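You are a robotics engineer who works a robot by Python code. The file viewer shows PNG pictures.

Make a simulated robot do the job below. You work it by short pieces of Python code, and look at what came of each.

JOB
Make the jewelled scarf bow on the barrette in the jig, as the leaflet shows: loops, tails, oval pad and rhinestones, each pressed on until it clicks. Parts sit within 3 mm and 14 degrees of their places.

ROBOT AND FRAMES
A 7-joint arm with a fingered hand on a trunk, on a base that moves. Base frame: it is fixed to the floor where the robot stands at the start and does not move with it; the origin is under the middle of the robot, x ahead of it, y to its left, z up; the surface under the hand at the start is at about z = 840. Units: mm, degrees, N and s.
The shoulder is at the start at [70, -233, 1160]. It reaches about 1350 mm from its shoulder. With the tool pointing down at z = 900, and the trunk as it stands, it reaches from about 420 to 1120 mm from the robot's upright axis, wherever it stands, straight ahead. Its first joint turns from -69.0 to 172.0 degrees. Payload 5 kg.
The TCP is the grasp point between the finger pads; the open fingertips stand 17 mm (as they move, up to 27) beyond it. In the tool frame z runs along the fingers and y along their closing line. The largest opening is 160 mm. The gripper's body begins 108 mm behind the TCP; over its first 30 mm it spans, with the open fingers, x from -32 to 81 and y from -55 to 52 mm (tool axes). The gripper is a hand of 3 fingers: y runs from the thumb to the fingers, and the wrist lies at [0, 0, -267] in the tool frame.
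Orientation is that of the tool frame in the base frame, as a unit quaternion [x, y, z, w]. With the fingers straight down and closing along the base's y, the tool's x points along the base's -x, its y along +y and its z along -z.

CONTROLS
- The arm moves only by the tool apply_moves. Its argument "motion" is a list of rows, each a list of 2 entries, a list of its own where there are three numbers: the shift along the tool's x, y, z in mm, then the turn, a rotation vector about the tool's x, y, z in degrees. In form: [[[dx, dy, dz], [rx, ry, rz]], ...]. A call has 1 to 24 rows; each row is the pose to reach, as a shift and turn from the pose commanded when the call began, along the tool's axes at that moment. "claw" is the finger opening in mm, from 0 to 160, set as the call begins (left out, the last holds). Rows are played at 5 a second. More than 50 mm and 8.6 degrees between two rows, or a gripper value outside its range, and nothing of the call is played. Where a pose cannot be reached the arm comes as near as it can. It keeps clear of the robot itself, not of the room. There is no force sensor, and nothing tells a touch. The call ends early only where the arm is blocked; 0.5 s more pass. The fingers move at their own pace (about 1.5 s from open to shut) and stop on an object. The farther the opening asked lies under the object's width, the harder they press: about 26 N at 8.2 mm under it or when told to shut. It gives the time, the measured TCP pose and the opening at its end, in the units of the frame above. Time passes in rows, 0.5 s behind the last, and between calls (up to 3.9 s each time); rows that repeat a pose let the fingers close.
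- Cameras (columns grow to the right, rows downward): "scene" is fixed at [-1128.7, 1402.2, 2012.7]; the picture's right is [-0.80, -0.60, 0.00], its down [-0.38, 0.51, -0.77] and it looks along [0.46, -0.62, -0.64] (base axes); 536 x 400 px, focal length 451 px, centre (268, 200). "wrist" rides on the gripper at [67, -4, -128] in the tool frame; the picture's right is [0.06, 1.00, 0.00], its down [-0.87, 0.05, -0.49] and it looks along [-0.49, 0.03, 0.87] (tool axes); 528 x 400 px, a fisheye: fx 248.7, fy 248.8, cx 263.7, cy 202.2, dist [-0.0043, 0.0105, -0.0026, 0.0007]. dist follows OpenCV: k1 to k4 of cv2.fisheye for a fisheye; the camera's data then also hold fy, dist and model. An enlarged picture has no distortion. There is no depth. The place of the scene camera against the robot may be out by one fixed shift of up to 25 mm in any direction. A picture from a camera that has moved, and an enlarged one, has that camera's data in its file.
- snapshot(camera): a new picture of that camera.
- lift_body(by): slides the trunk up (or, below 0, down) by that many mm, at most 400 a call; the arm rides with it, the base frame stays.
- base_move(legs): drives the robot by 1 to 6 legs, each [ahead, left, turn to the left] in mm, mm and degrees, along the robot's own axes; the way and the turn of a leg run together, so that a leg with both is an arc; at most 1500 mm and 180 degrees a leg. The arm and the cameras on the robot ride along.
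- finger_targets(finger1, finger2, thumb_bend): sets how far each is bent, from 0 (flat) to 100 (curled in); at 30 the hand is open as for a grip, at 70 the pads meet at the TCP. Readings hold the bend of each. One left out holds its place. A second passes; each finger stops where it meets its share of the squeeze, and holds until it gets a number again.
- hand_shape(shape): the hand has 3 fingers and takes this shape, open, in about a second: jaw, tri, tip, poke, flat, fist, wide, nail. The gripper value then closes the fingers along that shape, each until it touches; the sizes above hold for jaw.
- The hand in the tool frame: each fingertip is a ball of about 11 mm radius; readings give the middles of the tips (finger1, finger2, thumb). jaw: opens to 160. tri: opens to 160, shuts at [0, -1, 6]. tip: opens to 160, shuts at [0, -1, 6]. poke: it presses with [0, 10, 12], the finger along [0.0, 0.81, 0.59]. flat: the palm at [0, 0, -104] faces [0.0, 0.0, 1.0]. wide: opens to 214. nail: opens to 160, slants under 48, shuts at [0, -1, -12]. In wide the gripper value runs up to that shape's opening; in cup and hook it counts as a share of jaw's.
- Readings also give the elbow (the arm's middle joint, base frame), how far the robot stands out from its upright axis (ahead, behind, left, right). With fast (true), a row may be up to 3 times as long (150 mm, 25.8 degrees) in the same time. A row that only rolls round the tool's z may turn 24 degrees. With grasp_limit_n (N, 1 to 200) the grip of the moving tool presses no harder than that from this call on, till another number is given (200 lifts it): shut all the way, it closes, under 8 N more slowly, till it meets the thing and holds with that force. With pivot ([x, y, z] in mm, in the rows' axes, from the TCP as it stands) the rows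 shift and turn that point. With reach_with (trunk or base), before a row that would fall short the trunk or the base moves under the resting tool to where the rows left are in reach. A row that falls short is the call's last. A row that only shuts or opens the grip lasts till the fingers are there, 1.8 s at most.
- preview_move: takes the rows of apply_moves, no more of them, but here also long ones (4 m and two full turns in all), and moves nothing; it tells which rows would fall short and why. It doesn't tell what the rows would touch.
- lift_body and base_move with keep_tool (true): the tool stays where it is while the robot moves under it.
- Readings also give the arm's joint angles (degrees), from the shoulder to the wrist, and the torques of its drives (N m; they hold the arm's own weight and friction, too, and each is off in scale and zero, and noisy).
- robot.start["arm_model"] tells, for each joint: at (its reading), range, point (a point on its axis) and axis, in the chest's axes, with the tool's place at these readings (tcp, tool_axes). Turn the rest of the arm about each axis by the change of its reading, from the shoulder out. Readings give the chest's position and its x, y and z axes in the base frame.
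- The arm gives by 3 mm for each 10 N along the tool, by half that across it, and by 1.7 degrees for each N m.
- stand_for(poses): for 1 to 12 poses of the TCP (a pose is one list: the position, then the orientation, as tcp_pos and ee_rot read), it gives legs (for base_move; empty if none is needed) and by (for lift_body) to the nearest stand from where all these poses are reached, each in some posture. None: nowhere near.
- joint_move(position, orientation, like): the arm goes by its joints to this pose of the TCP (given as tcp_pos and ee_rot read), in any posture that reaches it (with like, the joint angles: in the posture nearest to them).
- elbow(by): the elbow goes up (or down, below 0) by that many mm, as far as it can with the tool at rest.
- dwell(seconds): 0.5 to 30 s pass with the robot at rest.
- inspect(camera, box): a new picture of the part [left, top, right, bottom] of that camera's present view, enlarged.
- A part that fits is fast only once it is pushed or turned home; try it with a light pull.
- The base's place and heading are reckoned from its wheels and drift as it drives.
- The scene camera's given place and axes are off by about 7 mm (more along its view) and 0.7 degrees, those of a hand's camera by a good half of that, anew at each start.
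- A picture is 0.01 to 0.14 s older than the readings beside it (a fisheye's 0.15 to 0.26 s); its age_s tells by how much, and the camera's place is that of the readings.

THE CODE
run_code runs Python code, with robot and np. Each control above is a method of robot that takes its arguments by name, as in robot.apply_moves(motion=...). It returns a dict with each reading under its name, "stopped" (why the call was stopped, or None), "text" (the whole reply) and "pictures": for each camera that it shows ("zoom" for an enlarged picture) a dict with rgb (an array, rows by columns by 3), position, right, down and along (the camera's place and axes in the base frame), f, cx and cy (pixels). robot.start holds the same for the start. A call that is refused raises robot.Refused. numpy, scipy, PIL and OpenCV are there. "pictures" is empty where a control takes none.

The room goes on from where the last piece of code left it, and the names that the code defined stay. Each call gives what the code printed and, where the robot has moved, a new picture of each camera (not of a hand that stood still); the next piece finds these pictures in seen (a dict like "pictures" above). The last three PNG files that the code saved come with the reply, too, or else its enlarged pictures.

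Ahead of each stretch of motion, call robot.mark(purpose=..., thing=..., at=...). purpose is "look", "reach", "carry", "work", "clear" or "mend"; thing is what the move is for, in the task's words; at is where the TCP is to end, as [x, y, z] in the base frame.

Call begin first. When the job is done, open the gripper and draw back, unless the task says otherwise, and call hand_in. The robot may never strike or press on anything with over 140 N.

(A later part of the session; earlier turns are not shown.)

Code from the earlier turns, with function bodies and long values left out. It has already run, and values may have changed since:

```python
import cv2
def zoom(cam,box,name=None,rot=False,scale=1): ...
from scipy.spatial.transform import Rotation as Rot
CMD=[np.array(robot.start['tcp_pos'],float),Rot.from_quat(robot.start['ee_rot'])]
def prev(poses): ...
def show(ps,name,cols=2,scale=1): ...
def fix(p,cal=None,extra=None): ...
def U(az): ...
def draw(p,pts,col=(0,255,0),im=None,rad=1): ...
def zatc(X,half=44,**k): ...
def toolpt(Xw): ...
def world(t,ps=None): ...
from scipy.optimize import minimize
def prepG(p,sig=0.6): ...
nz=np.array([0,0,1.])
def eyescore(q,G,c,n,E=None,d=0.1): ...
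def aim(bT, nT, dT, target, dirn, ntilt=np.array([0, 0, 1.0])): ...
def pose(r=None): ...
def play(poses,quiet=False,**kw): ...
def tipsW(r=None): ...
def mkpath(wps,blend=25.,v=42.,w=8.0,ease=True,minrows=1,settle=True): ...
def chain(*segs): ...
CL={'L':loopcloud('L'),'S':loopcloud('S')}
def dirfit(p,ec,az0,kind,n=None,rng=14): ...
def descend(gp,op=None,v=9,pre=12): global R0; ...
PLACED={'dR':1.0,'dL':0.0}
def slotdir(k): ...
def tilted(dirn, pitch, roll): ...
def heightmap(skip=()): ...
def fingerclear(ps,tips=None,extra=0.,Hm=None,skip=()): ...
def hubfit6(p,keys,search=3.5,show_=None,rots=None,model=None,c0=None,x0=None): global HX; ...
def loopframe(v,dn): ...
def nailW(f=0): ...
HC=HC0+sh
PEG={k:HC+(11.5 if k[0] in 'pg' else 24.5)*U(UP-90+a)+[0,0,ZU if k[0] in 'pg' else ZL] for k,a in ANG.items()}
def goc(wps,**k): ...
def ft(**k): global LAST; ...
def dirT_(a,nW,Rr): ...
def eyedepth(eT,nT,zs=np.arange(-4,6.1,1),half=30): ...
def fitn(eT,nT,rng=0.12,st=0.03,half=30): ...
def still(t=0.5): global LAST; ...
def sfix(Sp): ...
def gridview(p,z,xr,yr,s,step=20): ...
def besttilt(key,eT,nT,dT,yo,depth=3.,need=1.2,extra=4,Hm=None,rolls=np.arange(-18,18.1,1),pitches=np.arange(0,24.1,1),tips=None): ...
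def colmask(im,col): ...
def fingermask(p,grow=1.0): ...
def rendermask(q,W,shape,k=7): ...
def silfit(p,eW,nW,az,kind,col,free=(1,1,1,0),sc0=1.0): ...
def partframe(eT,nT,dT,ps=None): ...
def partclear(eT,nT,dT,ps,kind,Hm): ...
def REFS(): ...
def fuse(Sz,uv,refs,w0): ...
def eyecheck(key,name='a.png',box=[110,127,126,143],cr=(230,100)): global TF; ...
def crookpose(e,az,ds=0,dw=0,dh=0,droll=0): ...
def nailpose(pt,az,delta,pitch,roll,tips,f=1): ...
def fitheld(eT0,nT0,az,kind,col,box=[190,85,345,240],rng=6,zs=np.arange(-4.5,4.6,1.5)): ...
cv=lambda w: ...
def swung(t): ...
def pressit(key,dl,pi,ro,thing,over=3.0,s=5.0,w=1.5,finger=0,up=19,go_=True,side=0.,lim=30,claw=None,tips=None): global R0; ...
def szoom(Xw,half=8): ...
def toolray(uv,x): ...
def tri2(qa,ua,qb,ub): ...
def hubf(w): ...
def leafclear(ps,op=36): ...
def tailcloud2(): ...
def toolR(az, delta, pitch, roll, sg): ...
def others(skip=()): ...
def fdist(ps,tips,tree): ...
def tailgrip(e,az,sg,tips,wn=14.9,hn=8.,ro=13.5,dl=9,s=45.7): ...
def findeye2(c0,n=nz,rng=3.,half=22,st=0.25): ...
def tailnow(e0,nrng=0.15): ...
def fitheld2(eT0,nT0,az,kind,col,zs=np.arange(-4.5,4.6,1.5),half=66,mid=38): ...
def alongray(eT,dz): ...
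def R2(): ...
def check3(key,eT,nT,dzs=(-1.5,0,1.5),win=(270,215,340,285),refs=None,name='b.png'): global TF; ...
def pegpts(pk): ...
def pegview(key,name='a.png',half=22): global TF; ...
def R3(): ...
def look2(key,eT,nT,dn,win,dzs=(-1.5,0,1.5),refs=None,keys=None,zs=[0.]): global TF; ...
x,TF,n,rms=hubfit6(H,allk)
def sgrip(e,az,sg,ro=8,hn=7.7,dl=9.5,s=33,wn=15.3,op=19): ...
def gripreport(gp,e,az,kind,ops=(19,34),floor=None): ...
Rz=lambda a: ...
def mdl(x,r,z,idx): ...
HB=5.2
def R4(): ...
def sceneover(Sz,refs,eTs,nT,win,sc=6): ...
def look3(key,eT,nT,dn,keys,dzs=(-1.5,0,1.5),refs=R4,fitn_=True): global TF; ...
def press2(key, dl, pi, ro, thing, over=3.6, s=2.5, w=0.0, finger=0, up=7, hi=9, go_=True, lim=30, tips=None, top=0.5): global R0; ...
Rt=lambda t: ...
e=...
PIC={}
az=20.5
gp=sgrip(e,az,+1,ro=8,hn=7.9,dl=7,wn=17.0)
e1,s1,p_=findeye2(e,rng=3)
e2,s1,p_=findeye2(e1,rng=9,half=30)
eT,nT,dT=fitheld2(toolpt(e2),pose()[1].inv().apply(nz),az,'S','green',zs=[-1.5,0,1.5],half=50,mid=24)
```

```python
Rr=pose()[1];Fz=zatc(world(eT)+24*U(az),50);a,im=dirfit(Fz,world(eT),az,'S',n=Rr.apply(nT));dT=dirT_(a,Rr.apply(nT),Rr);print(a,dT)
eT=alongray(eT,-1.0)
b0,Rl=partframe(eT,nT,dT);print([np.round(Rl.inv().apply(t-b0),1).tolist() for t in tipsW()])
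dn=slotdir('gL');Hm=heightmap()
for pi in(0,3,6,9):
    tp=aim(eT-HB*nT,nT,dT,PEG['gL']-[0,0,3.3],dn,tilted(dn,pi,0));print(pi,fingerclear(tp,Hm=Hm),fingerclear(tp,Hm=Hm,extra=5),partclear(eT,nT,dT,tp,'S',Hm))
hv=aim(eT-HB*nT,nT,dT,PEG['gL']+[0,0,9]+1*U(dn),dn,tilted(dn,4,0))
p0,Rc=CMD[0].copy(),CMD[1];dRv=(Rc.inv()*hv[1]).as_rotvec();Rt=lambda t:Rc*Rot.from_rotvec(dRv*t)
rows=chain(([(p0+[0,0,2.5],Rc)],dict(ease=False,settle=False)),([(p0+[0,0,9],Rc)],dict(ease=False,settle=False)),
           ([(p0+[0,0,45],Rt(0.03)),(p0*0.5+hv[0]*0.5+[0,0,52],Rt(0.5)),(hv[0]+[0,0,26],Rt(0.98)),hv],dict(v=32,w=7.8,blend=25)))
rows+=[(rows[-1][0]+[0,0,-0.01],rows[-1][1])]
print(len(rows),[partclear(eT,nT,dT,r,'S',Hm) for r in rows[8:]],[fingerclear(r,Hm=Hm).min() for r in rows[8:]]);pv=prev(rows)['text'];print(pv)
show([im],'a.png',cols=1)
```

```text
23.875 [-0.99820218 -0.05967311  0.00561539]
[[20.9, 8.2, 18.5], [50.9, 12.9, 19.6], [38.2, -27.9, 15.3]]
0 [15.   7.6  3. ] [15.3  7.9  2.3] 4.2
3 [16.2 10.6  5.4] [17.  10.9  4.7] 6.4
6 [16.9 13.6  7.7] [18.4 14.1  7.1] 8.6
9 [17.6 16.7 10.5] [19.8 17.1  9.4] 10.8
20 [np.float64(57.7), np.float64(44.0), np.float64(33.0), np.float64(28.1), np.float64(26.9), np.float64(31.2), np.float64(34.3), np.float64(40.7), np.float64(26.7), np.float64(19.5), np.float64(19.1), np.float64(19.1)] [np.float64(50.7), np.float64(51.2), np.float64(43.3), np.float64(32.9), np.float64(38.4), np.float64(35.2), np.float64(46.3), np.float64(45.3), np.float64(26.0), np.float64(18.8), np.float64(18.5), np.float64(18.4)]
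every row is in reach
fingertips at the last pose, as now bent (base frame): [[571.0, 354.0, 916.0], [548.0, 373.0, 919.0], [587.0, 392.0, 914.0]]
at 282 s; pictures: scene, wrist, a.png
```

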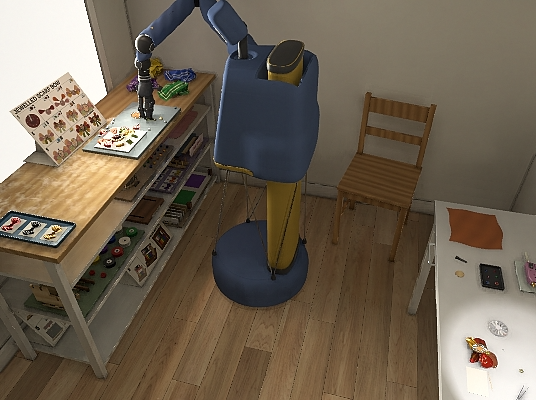

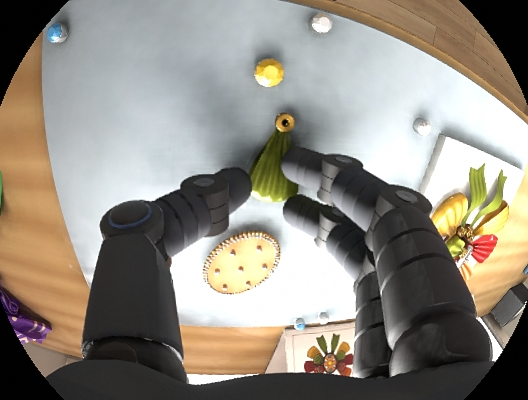

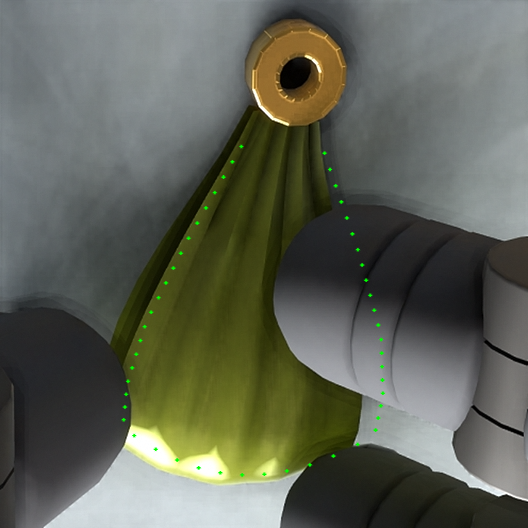

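```python
dT=dirT_(20.0,Rr.apply(nT),Rr)
hv=aim(eT-HB*nT,nT,dT,PEG['gL']+[0,0,9]+1*U(dn),dn,tilted(dn,4,0))
robot.mark(purpose='carry',thing='small green loop',at=[float(v) for v in hv[0]-[0,0,12]])
play([(p0+[0,0,2.5],Rc),(p0+[0,0,8],Rc),(p0+[0,0,18],Rz(1)*Rc),(p0+[-1,4,32],Rz(6)*Rc),(p0+[-2,12,44],Rz(12)*Rc),(p0+[-3,17,49],Rz(15)*Rc)])
Rr=pose()[1];c0,s,_=findeye2(world(eT),Rr.apply(nT),rng=3);e_,iv=eyedepth(toolpt(c0),nT,[-3,-1.5,0,1.5,3],half=22);e_,n_,sc,iv=fitn(e_,nT,half=22);print(e_,n_,sc)
Fz=zatc(world(e_)+24*U(35),50)
def outl(p,e_,n_,dT_,kind):
    b0,Rl=partframe(e_,n_,dT_);m=rendermask(fix(p),b0+Rl.apply(CL[kind]),p['rgb'].shape[:2],9);im=p['rgb'].copy()
    cs,_=cv2.findContours(m.astype(np.uint8),cv2.RETR_EXTERNAL,cv2.CHAIN_APPROX_NONE);cv2.drawContours(im,cs,-1,(0,255,0),1);return im
show([iv,outl(Fz,e_,n_,dT,'S')],'a.png')
```

```text
t 283.3 tcp [631.2 120.7 927.1] psi -137.9 err [ 1.   2.2 -1.4] rot err [ 0.25 -0.05 -0.04] w 14.9 stop None
  tips [[15.0, 14.0, 6.3], [-15.1, 17.6, 6.9], [0.0, -22.6, 5.3]] bend [68.0, 66.0, 65.0]
  q [124.0, 36.9, -117.7, 122.7, -62.9, 21.5, 64.5] tq [39.93, -3.0, 15.76, -4.73, 0.0, -0.07, 0.12]
[(np.float64(15.1), np.float64(18.53)), (np.float64(16.5), np.float64(18.78)), (np.float64(18.0), np.float64(18.87)), (np.float64(19.5), np.float64(18.61)), (np.float64(20.9), np.float64(18.0))]
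[36.39493607  4.42283306 18.00715589] [ 0.01569095  0.14112555 -0.98986735] 18.956238
at 283 s; pictures: scene, wrist, a.png
```

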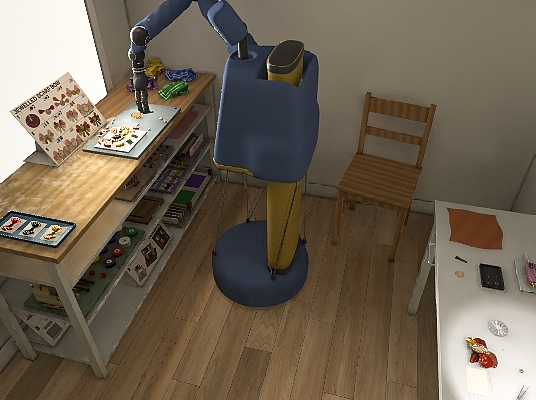

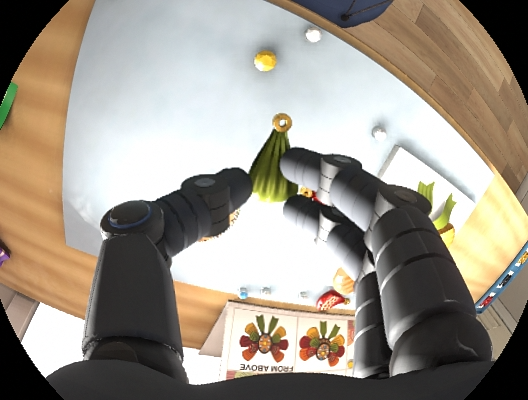

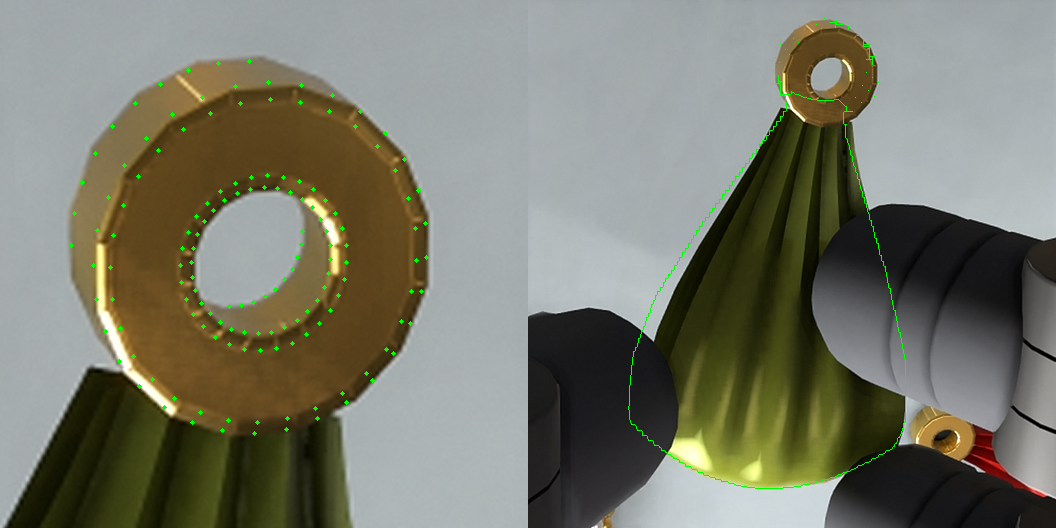

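```python
eT=alongray(e_,-0.6);nT=np.array([0.0,0.141,-0.99]);nT/=np.linalg.norm(nT);dT=Rot.from_rotvec(nT*np.radians(1.8)).apply(dT)
dn=slotdir('gL');hv=aim(eT-HB*nT,nT,dT,PEG['gL']+[0,0,9]+1*U(dn),dn,tilted(dn,4,0))
p0,Rc=CMD[0].copy(),CMD[1];dRv=(Rc.inv()*hv[1]).as_rotvec();Rt=lambda t:Rc*Rot.from_rotvec(dRv*t)
rows=mkpath([(p0*0.55+hv[0]*0.45+[0,0,26],Rt(0.45)),(hv[0]+[0,0,26],Rt(0.98)),hv],v=32,w=7.8,blend=25)
rows+=[(rows[-1][0]+[0,0,-0.01*i],rows[-1][1]) for i in(1,2,3)]
pv=prev(rows)['text'];print(len(rows),pv,min(partclear(eT,nT,dT,r,'S',Hm) for r in rows[4:]))
if 'every row' in pv:
    play(rows)
    show([zatc(HC+[0,0,880],52),zoom('scene',[110,127,126,143])],'a.png')
```

```text
18 every row is in reach
fingertips at the last pose, as now bent (base frame): [[570.0, 353.0, 915.0], [546.0, 370.0, 918.0], [584.0, 390.0, 913.0]] 19.1
t 287.4 tcp [568.3 374.  920.1] psi -42.9 err [-1.6  2.2 -1.1] rot err [ 0.06 -0.15 -0.09] w 14.9 stop None
  tips [[15.0, 14.0, 6.3], [-15.1, 17.6, 6.9], [0.0, -22.6, 5.3]] bend [68.0, 66.0, 65.0]
  q [124.1, 3.4, -120.7, 99.9, -55.0, 37.1, -19.2] tq [45.86, 6.01, 14.73, -9.07, -0.33, 0.32, 0.0]
at 287 s; pictures: scene, wrist, a.png
```

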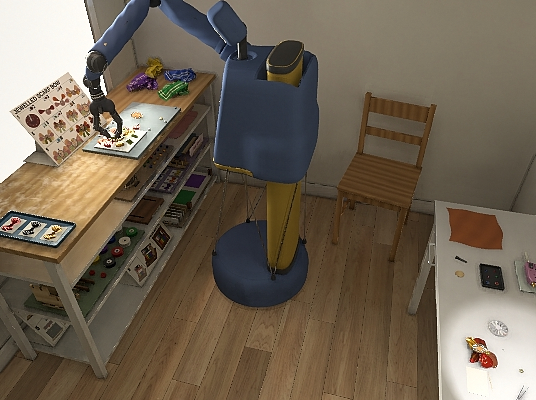

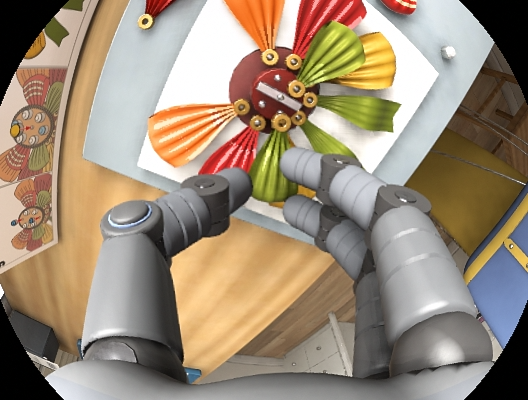

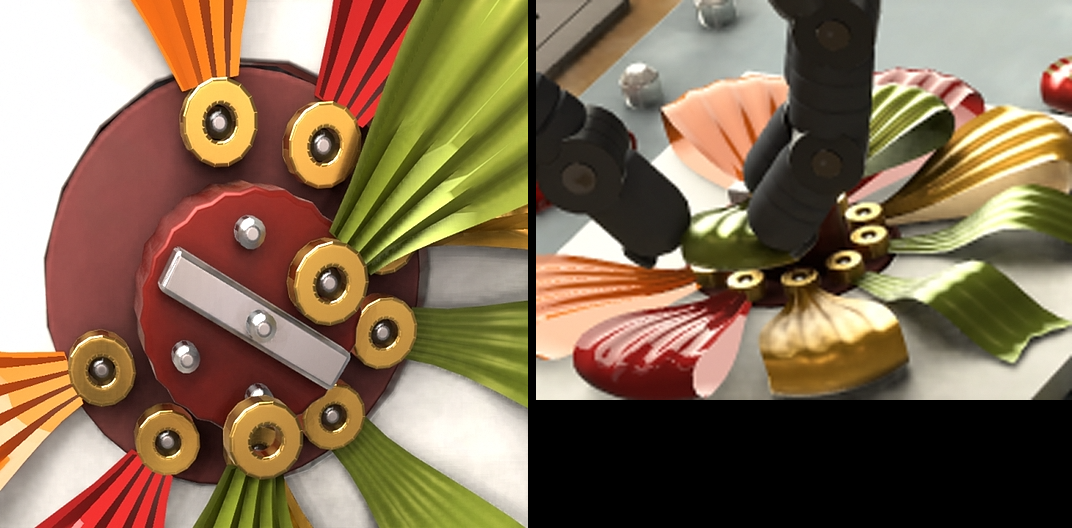

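```python
def sizedepth(w,nW,zs=np.arange(-4,4.1,1),half=22):
    p=zatc(w,half);q=fix(p);G=prepG(p,0.5);d=w-q['position'];d/=np.linalg.norm(d);a=np.cross(d,[1,0,0]);a/=np.linalg.norm(a);b=np.cross(d,a);out=[]
    st=min([(-eyescore(q,G,w+a*u+b*v,nW),(u,v)) for u in np.arange(-.6,.61,.1) for v in np.arange(-.6,.61,.1)])[1]
    for z in zs:
        f=lambda x:-eyescore(q,G,w+a*x[0]+b*x[1]+d*z,nW)
        s=minimize(f,st,method='Nelder-Mead',options=dict(initial_simplex=np.vstack([st,np.array(st)+np.eye(2)*.05]),xatol=.005,fatol=1e-4));out.append((-s.fun,s.x))
    sc=np.array([o[0] for o in out]);c=np.polyfit(zs,sc,2);zb=float(np.clip(-c[1]/2/c[0],zs[0],zs[-1]));x=out[int(np.argmin(np.abs(zs-zb)))][1]
    return w+a*x[0]+b*x[1]+d*zb,p
def look4(key,eT,nT,dn,keys,cal=(),dzs=(-1,0,1),depth=True):
    global TF
    H=zatc(HC+[0,0,880],52);x,TF,n,rms=hubfit6(H,keys);Rr=pose()[1];print('hub',np.round(x,2),round(rms,2))
    for k in cal:
        w,_=sizedepth(TF(PEG[k])+[0,0,.5],nz);print('  seated',k,np.round(w-TF(PEG[k]),2))
    c0,s,p=findeye2(world(eT),Rr.apply(nT),rng=2.5);e_,n_,sc,iv=fitn(toolpt(c0),nT,rng=0.06,half=22)
    w,_=sizedepth(world(e_),Rr.apply(n_));print('eT',np.round(e_,2),np.round(n_,3),round(sc,1),'by size',np.round(toolpt(w),2))
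    for z in dzs:print(z,loopframe(world(alongray(e_,z)-HB*n_)-TF(PEG[key]),dn))
    p=zatc(TF(PEG[key])+[0,0,1],22)
    show([iv,draw(p,pegpts(TF(PEG[key]))),zoom('scene',[110,127,126,143])],'a.png',cols=3);return e_,n_
KG=['pR','pL','c','gR','oL','dL','tL','tR','dR','oR']
e_,n_=look4('gL',eT,nT,dn,KG,cal=('gR','tR','oL','dL','oR'))
```

```text
hub [ 0.13  1.62  2.54  0.21  0.29 -0.21] 0.42
  seated gR [-0.   -0.01  1.67]
  seated tR [-0.12 -0.03  0.94]
  seated oL [ 0.28 -0.23  2.71]
  seated dL [ 0.13 -0.15  1.71]
  seated oR [-0.04  0.12  2.65]
eT [36.53  4.03 17.36] [ 0.     0.141 -0.99 ] 18.9 by size [36.52  4.02 17.39]
-1 [ 2.51 -1.42  8.63]
0 [ 2.76 -1.19  7.66]
1 [ 3.01 -0.96  6.7 ]
at 287 s; pictures: a.png
```

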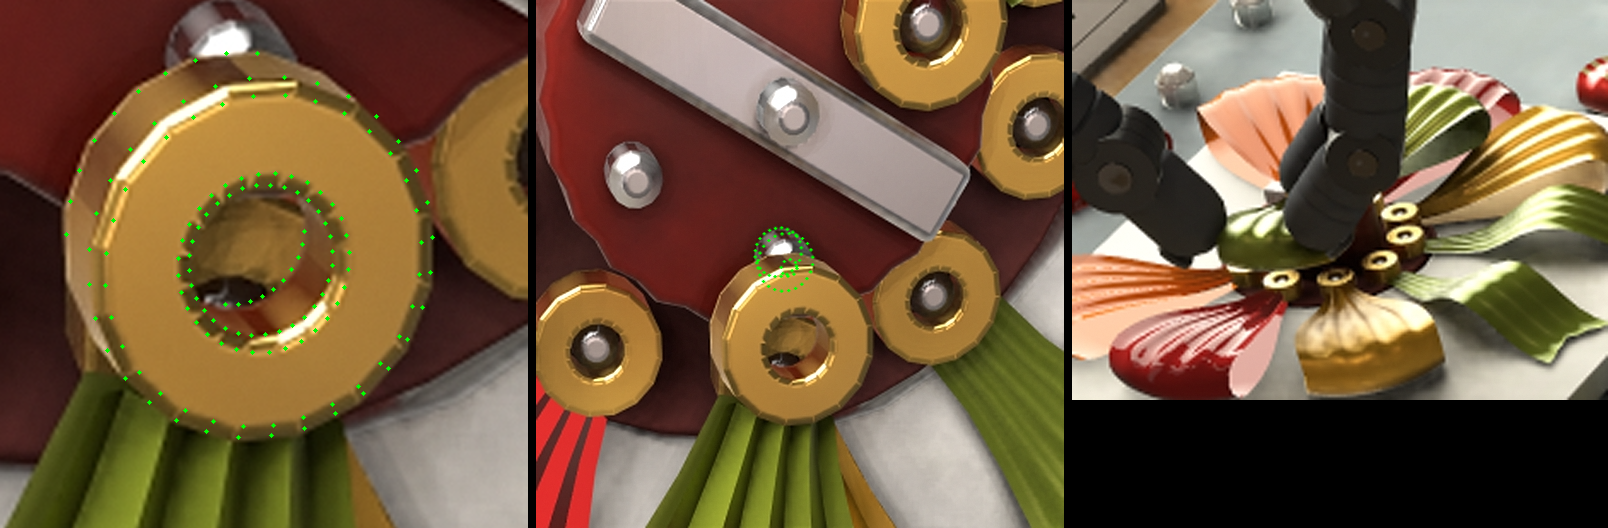

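```python
eT=alongray(e_,0.7);nT=n_
tp=aim(eT-HB*nT,nT,dT,TF(PEG['gL'])+[0,0,1.7],dn,tilted(dn,4,0));print(fingerclear(tp,Hm=heightmap()))
goc([tp],v=3.5,w=3);still()
e_,n_=look4('gL',eT,nT,dn,KG,cal=('gR',))
```

```text
[23.6 17.1 12.2]
t 288.3 tcp [569.8 371.9 916. ] psi -42.9 err [-1.3  2.9  0.1] rot err [ 0.23 -0.23 -0.21] w 14.9 stop None
  tips [[15.0, 14.0, 6.3], [-15.1, 17.6, 6.9], [0.0, -22.6, 5.3]] bend [68.0, 66.0, 65.0]
  q [123.8, 3.6, -120.8, 100.2, -54.9, 36.7, -19.2] tq [45.63, 5.69, 14.22, -9.27, -0.23, 0.46, 0.24]
hub [ 1.26  0.85  0.4   0.36 -0.06 -0.14] 0.54
  seated gR [-0.01  0.02  1.41]
eT [36.32  4.09 18.06] [ 0.     0.17  -0.985] 19.0 by size [36.52  4.08 17.04]
-1 [ 0.9  -0.19  3.34]
0 [1.15 0.04 2.37]
1 [1.4  0.27 1.41]
at 289 s; pictures: scene, wrist, a.png
```

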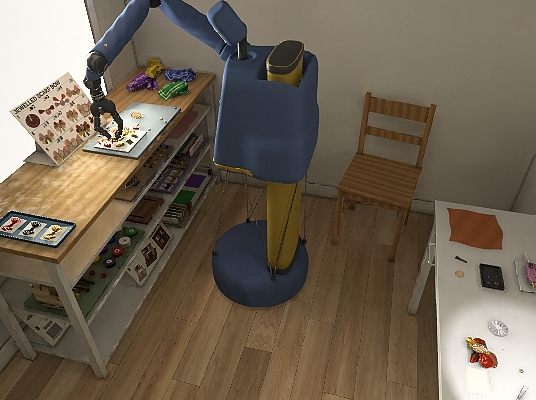

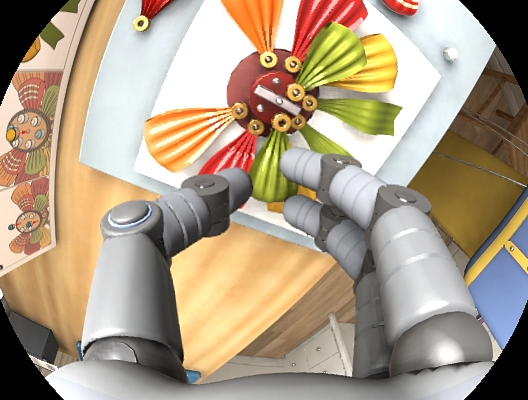

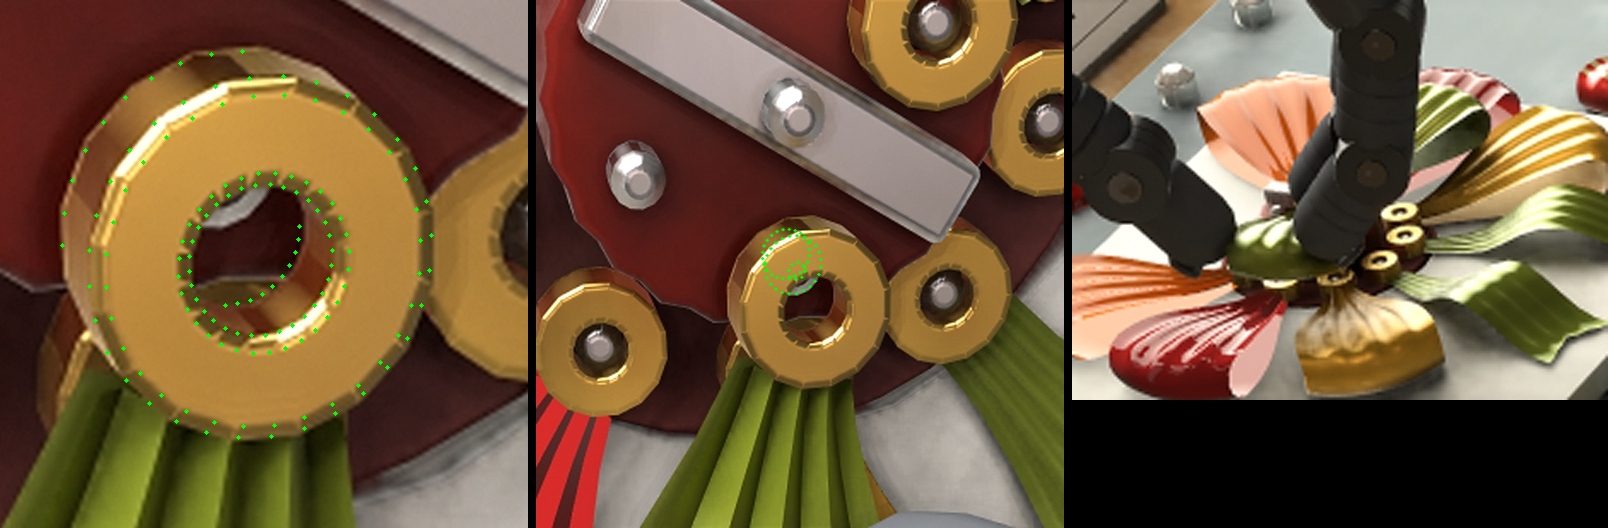

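```python
eT=e_;nT=np.array([0.0,0.15,-0.989]);nT/=np.linalg.norm(nT)
dv=-1.2*U(dn)+0.0*U(dn+90)+[0,0,-5.0];p0,Rc=CMD[0].copy(),CMD[1]
play([(p0+np.r_[dv[:2]*a,dv[2]*b],Rc) for a,b in((0.8,0.05),(1,0.2),(1,0.45),(1,0.75),(1,1),(1,1.001),(1,1.002),(1,1.003))])
e_,n_=look4('gL',eT,nT,dn,KG,cal=('gR',))
```

```text
t 290.6 tcp [572.2 370.6 910.9] psi -43.1 err [0.3 2.5 0.1] rot err [ 0.28 -0.13  0.  ] w 14.6 stop None
  tips [[15.0, 14.0, 6.3], [-15.1, 17.6, 6.9], [0.0, -22.6, 5.3]] bend [68.0, 66.0, 65.0]
  q [123.8, 3.3, -121.7, 100.2, -54.0, 36.7, -19.0] tq [46.61, 6.57, 12.78, -10.15, -0.51, -0.05, -0.01]
hub [ 0.15 -0.41  0.94  0.33  0.13 -0.22] 0.44
  seated gR [0.06 0.04 1.25]
eT [36.07  4.07 18.04] [-0.03   0.179 -0.983] 18.5 by size [36.49  3.95 16.02]
-1 [-0.41 -0.3  -1.76]
0 [-0.17 -0.07 -2.72]
1 [ 0.08  0.16 -3.68]
at 291 s; pictures: scene, wrist, a.png
```

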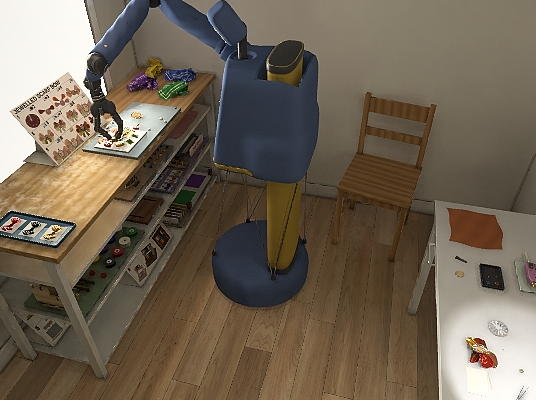

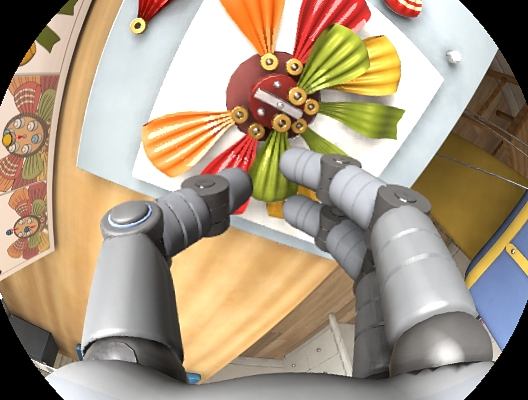

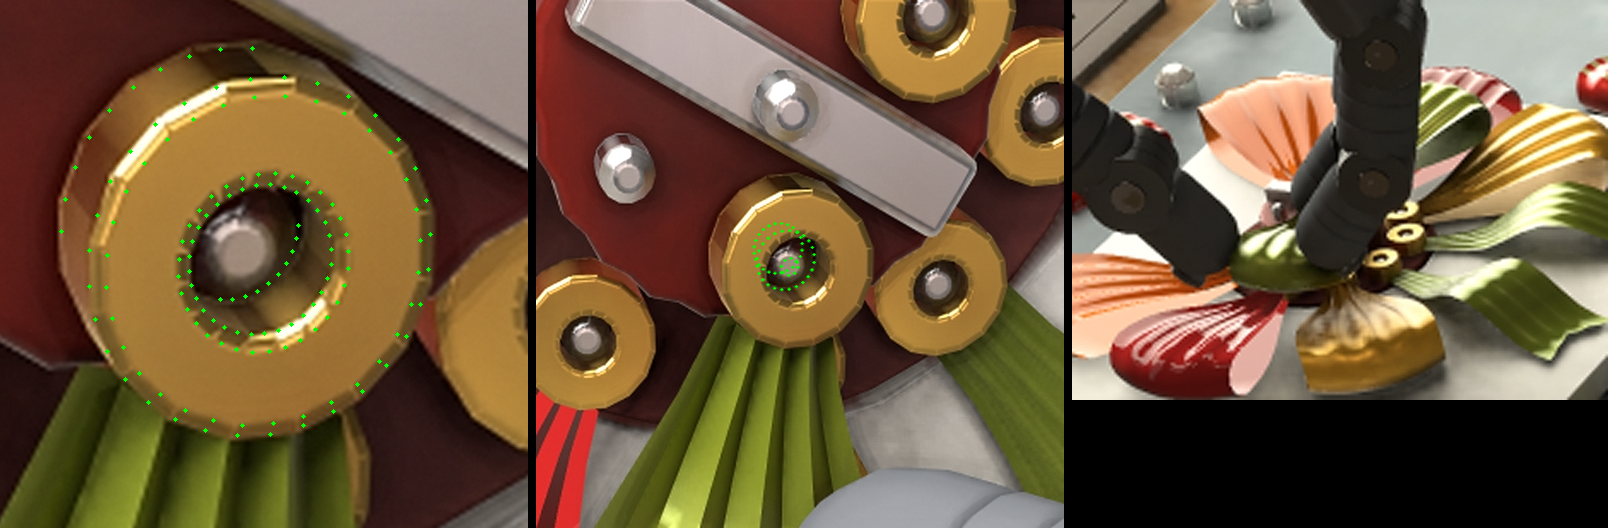

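```python
p0,Rc=CMD[0].copy(),CMD[1]
play([(p0+0.15*U(dn)+[0,0,-b],Rc) for b in(0.7,1.3,1.301,1.302,1.303)])
e_,n_=look4('gL',alongray(e_,-0.7),nT,dn,KG);print(fingerclear(pose(),Hm=heightmap()))
```

```text
t 291.7 tcp [571.  370.1 910.6] psi -43.1 err [-0.8  1.9  1.1] rot err [ 0.28 -0.13  0.  ] w 14.6 stop None
  tips [[15.0, 14.0, 6.3], [-15.1, 17.6, 6.9], [0.0, -22.6, 5.3]] bend [68.0, 66.0, 65.0]
  q [123.8, 3.3, -121.7, 100.2, -54.0, 36.6, -18.9] tq [45.75, 5.57, 13.9, -9.1, -0.24, 0.27, -0.03]
hub [ 0.15 -0.76  0.84  0.26  0.07 -0.18] 0.43
eT [36.34  4.06 17.34] [-0.059  0.207 -0.977] 18.3 by size [36.51  4.02 16.32]
-1 [-0.3  -0.82 -1.57]
0 [-0.06 -0.59 -2.54]
1 [ 0.19 -0.35 -3.5 ]
[18.9 12.2  7.2]
at 292 s; pictures: scene, wrist, a.png
```

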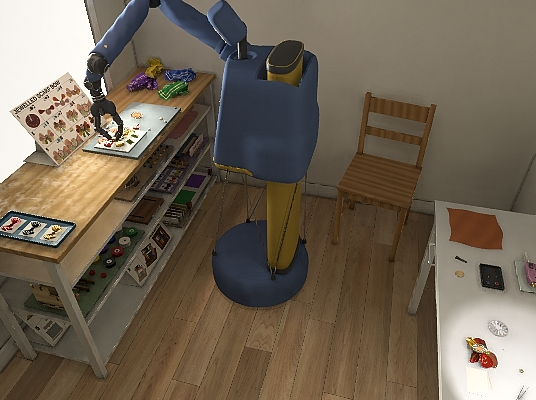

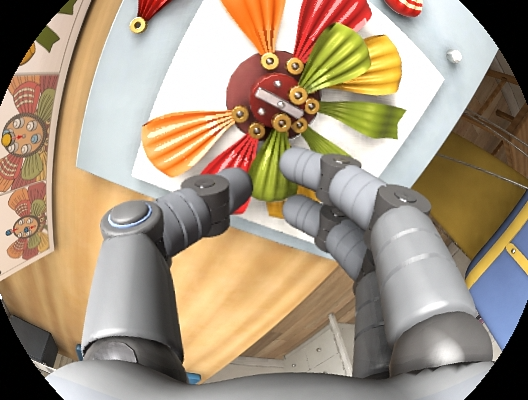

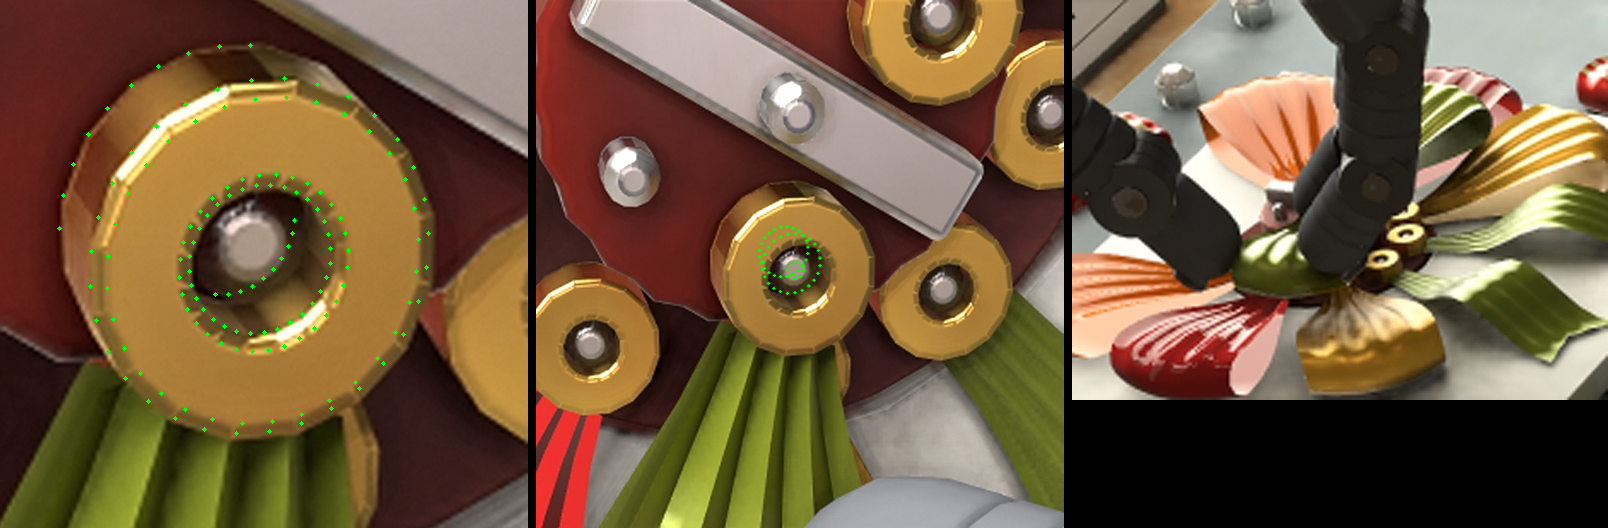

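```python
robot.mark(purpose='clear',thing='small green loop',at=[float(v) for v in pose()[0]])
ft(thumb_bend=62)
e_,n_=look4('gL',e_,nT,dn,KG)
Rr=pose()[1];Fz=zatc(world(e_)+24*U(dn),50);nv=Rr.inv().apply(tilted(dn,-2,0))
show([outl(Fz,e_,nv,dirT_(dn+k,Rr.apply(nv),Rr),'S') for k in(-2,1,4)],'b.png',cols=3)
```

```text
t 292.7 tcp [571.  370.1 910.5] psi -43.0 err [-0.8  1.9  1. ] rot err [ 0.28 -0.13 -0.1 ] w 29.4 stop None
  tips [[15.0, 14.0, 6.3], [-15.7, 18.9, 6.9], [0.2, -27.3, 4.9]] bend [68.0, 66.0, 62.0]
  q [123.8, 3.3, -121.7, 100.3, -53.9, 36.5, -18.9] tq [45.26, 7.49, 12.75, -9.07, -0.16, 0.17, 0.09]
hub [ 0.27 -0.68  1.06  0.14 -0.07 -0.17] 0.38
eT [36.03  4.18 17.38] [-0.059  0.15  -0.987] 18.3 by size [36.39  4.03 15.6 ]
-1 [ 0.02 -0.31 -1.77]
0 [ 0.27 -0.07 -2.73]
1 [ 0.52  0.16 -3.7 ]
at 293 s; pictures: scene, wrist, a.png, b.png
```

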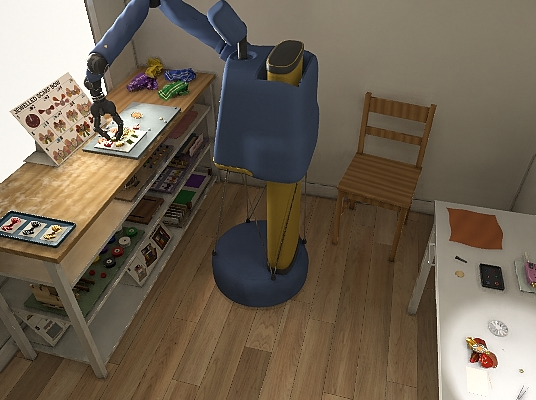

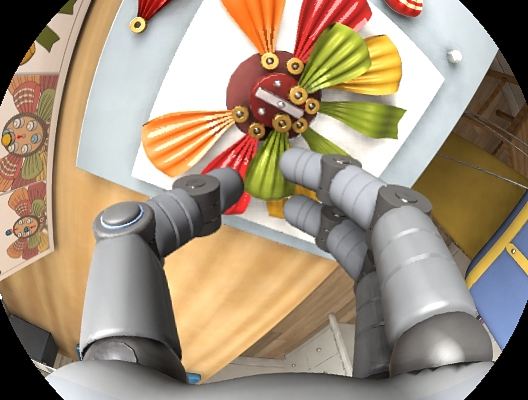

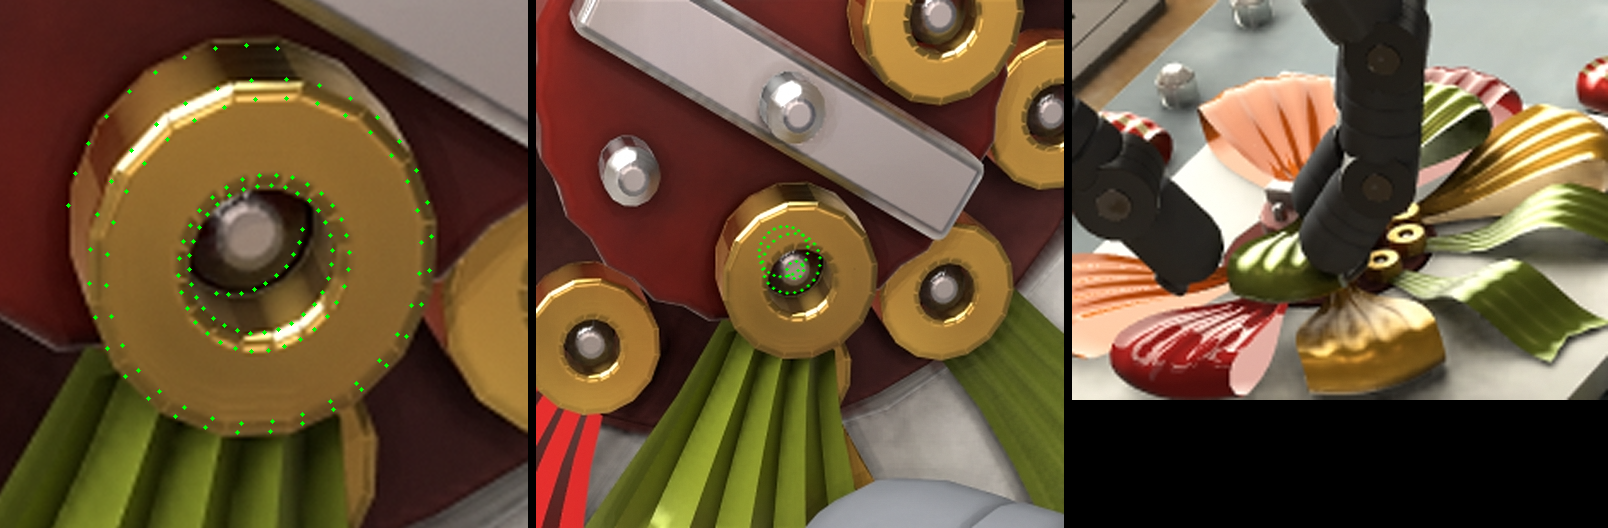

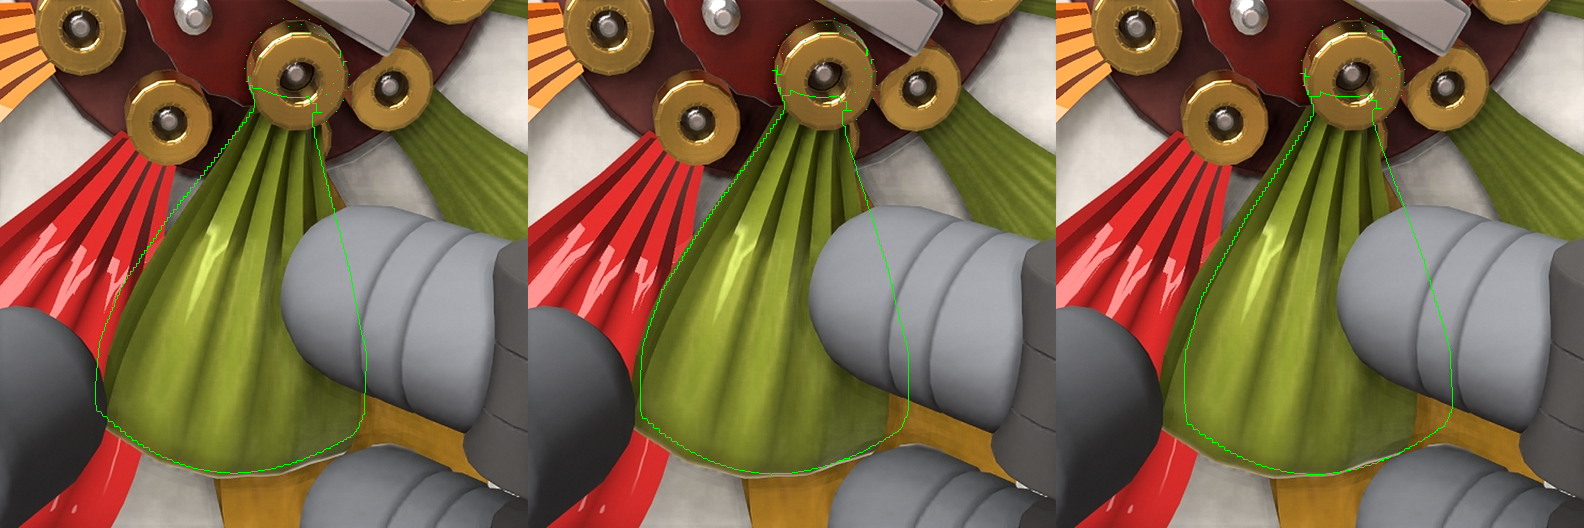

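```python
PLACED['gL']=-1.0
ps=press2('gL',6,20,6,'small green loop',finger=0,w=0.3,go_=False)
```

```text
press pose [591.3 365.5 913.8] -44.1 [ 0.4  3.  12.6] way [np.float64(2.8), np.float64(6.7), np.float64(8.2), np.float64(8.3), np.float64(7.1), np.float64(5.0)]
every row is in reach
at 293 s; pictures: scene, wrist
```

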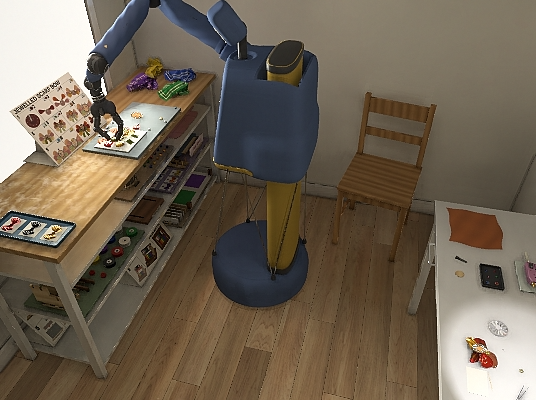

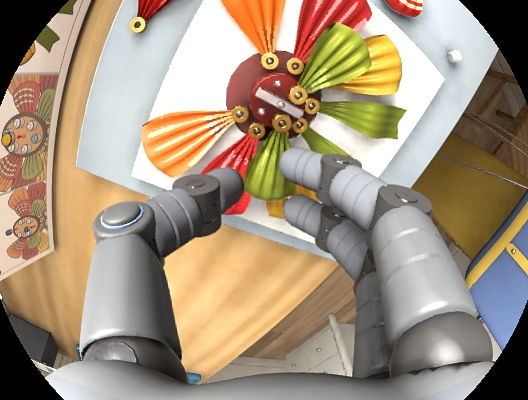

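```python
ps=press2('gL',6,23,6,'small green loop',finger=0,w=0.8,s=2.0,over=3.3)
show([zoom('scene',[110,127,126,143]),zatc(HC+[0,0,880],52)],'a.png')
```

```text
press pose [592.1 363.8 914.7] -44.1 [ 0.5  4.8 14. ] way [np.float64(2.5), np.float64(6.4), np.float64(7.7), np.float64(9.5), np.float64(10.1), np.float64(7.1), np.float64(5.1)]
every row is in reach
t 295.8 tcp [594.9 364.9 912.9] psi -44.1 err [1.6 3.2 2.6] rot err [-0.14  0.41 -0.06] w 25.1 stop None
  tips [[14.9, 8.8, 5.1], [-14.8, 18.4, 7.8], [0.2, -27.3, 4.9]] bend [71.0, 66.0, 62.0]
  q [117.2, 17.2, -117.9, 102.6, -44.3, 34.5, -21.5] tq [42.89, 2.37, 13.89, -4.04, -0.05, 0.4, 0.19]
force [ 3.5 -2.9  4.6] nail [ 1.98 -7.01 -0.12]
at 296 s; pictures: scene, wrist, a.png
```

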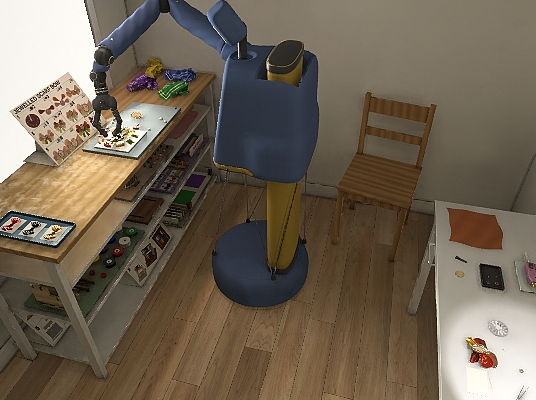

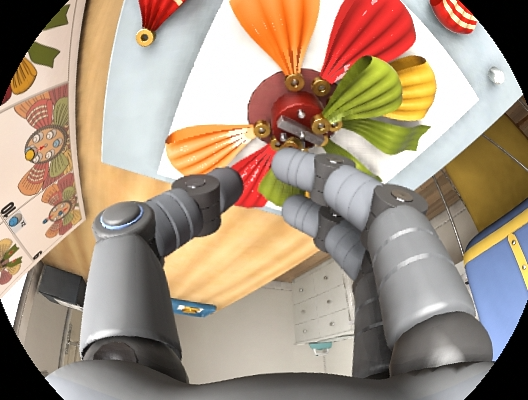

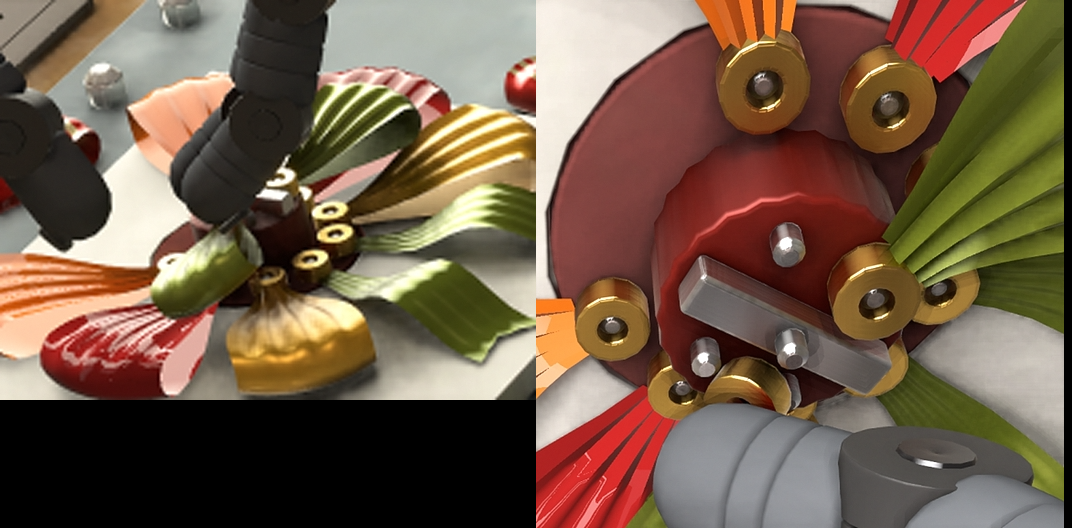

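```python
H=zatc(HC+[0,0,880],52);x,TF,n,rms=hubfit6(H,['pR','pL','c','gR','oL','dR','oR']);print(np.round(x,2),rms)
Sz=zoom('scene',[110,127,126,143]);pz=zatc(TF(PEG['gL']),22)
show([cv2.resize(Sz['rgb'][130:350,100:320],None,fx=3.6,fy=3.6,interpolation=cv2.INTER_CUBIC),cv2.resize(pz['rgb'],None,fx=1.5,fy=1.5),cv2.resize(zatc(TF(PEG['gL'])+25*U(dn),50)['rgb'],None,fx=1.5,fy=1.5),cv2.resize(draw(pz,pegpts(TF(PEG['gL']))),None,fx=1.5,fy=1.5)],'a.png',cols=2)
print([loopframe(t-TF(PEG['gL']),dn) for t in tipsW()],loopframe(nailW(0)-TF(PEG['gL']),dn))
```

```text
[-0.49  0.19  0.84  0.85  0.38 -0.49] 0.5466216065730478
[array([ 2.53, -9.17, 14.16]), array([29.85,  2.71, 23.83]), array([ 19.62, -44.  ,  17.91])] [ 0.77 -6.99 -0.06]
at 296 s; pictures: a.png
```

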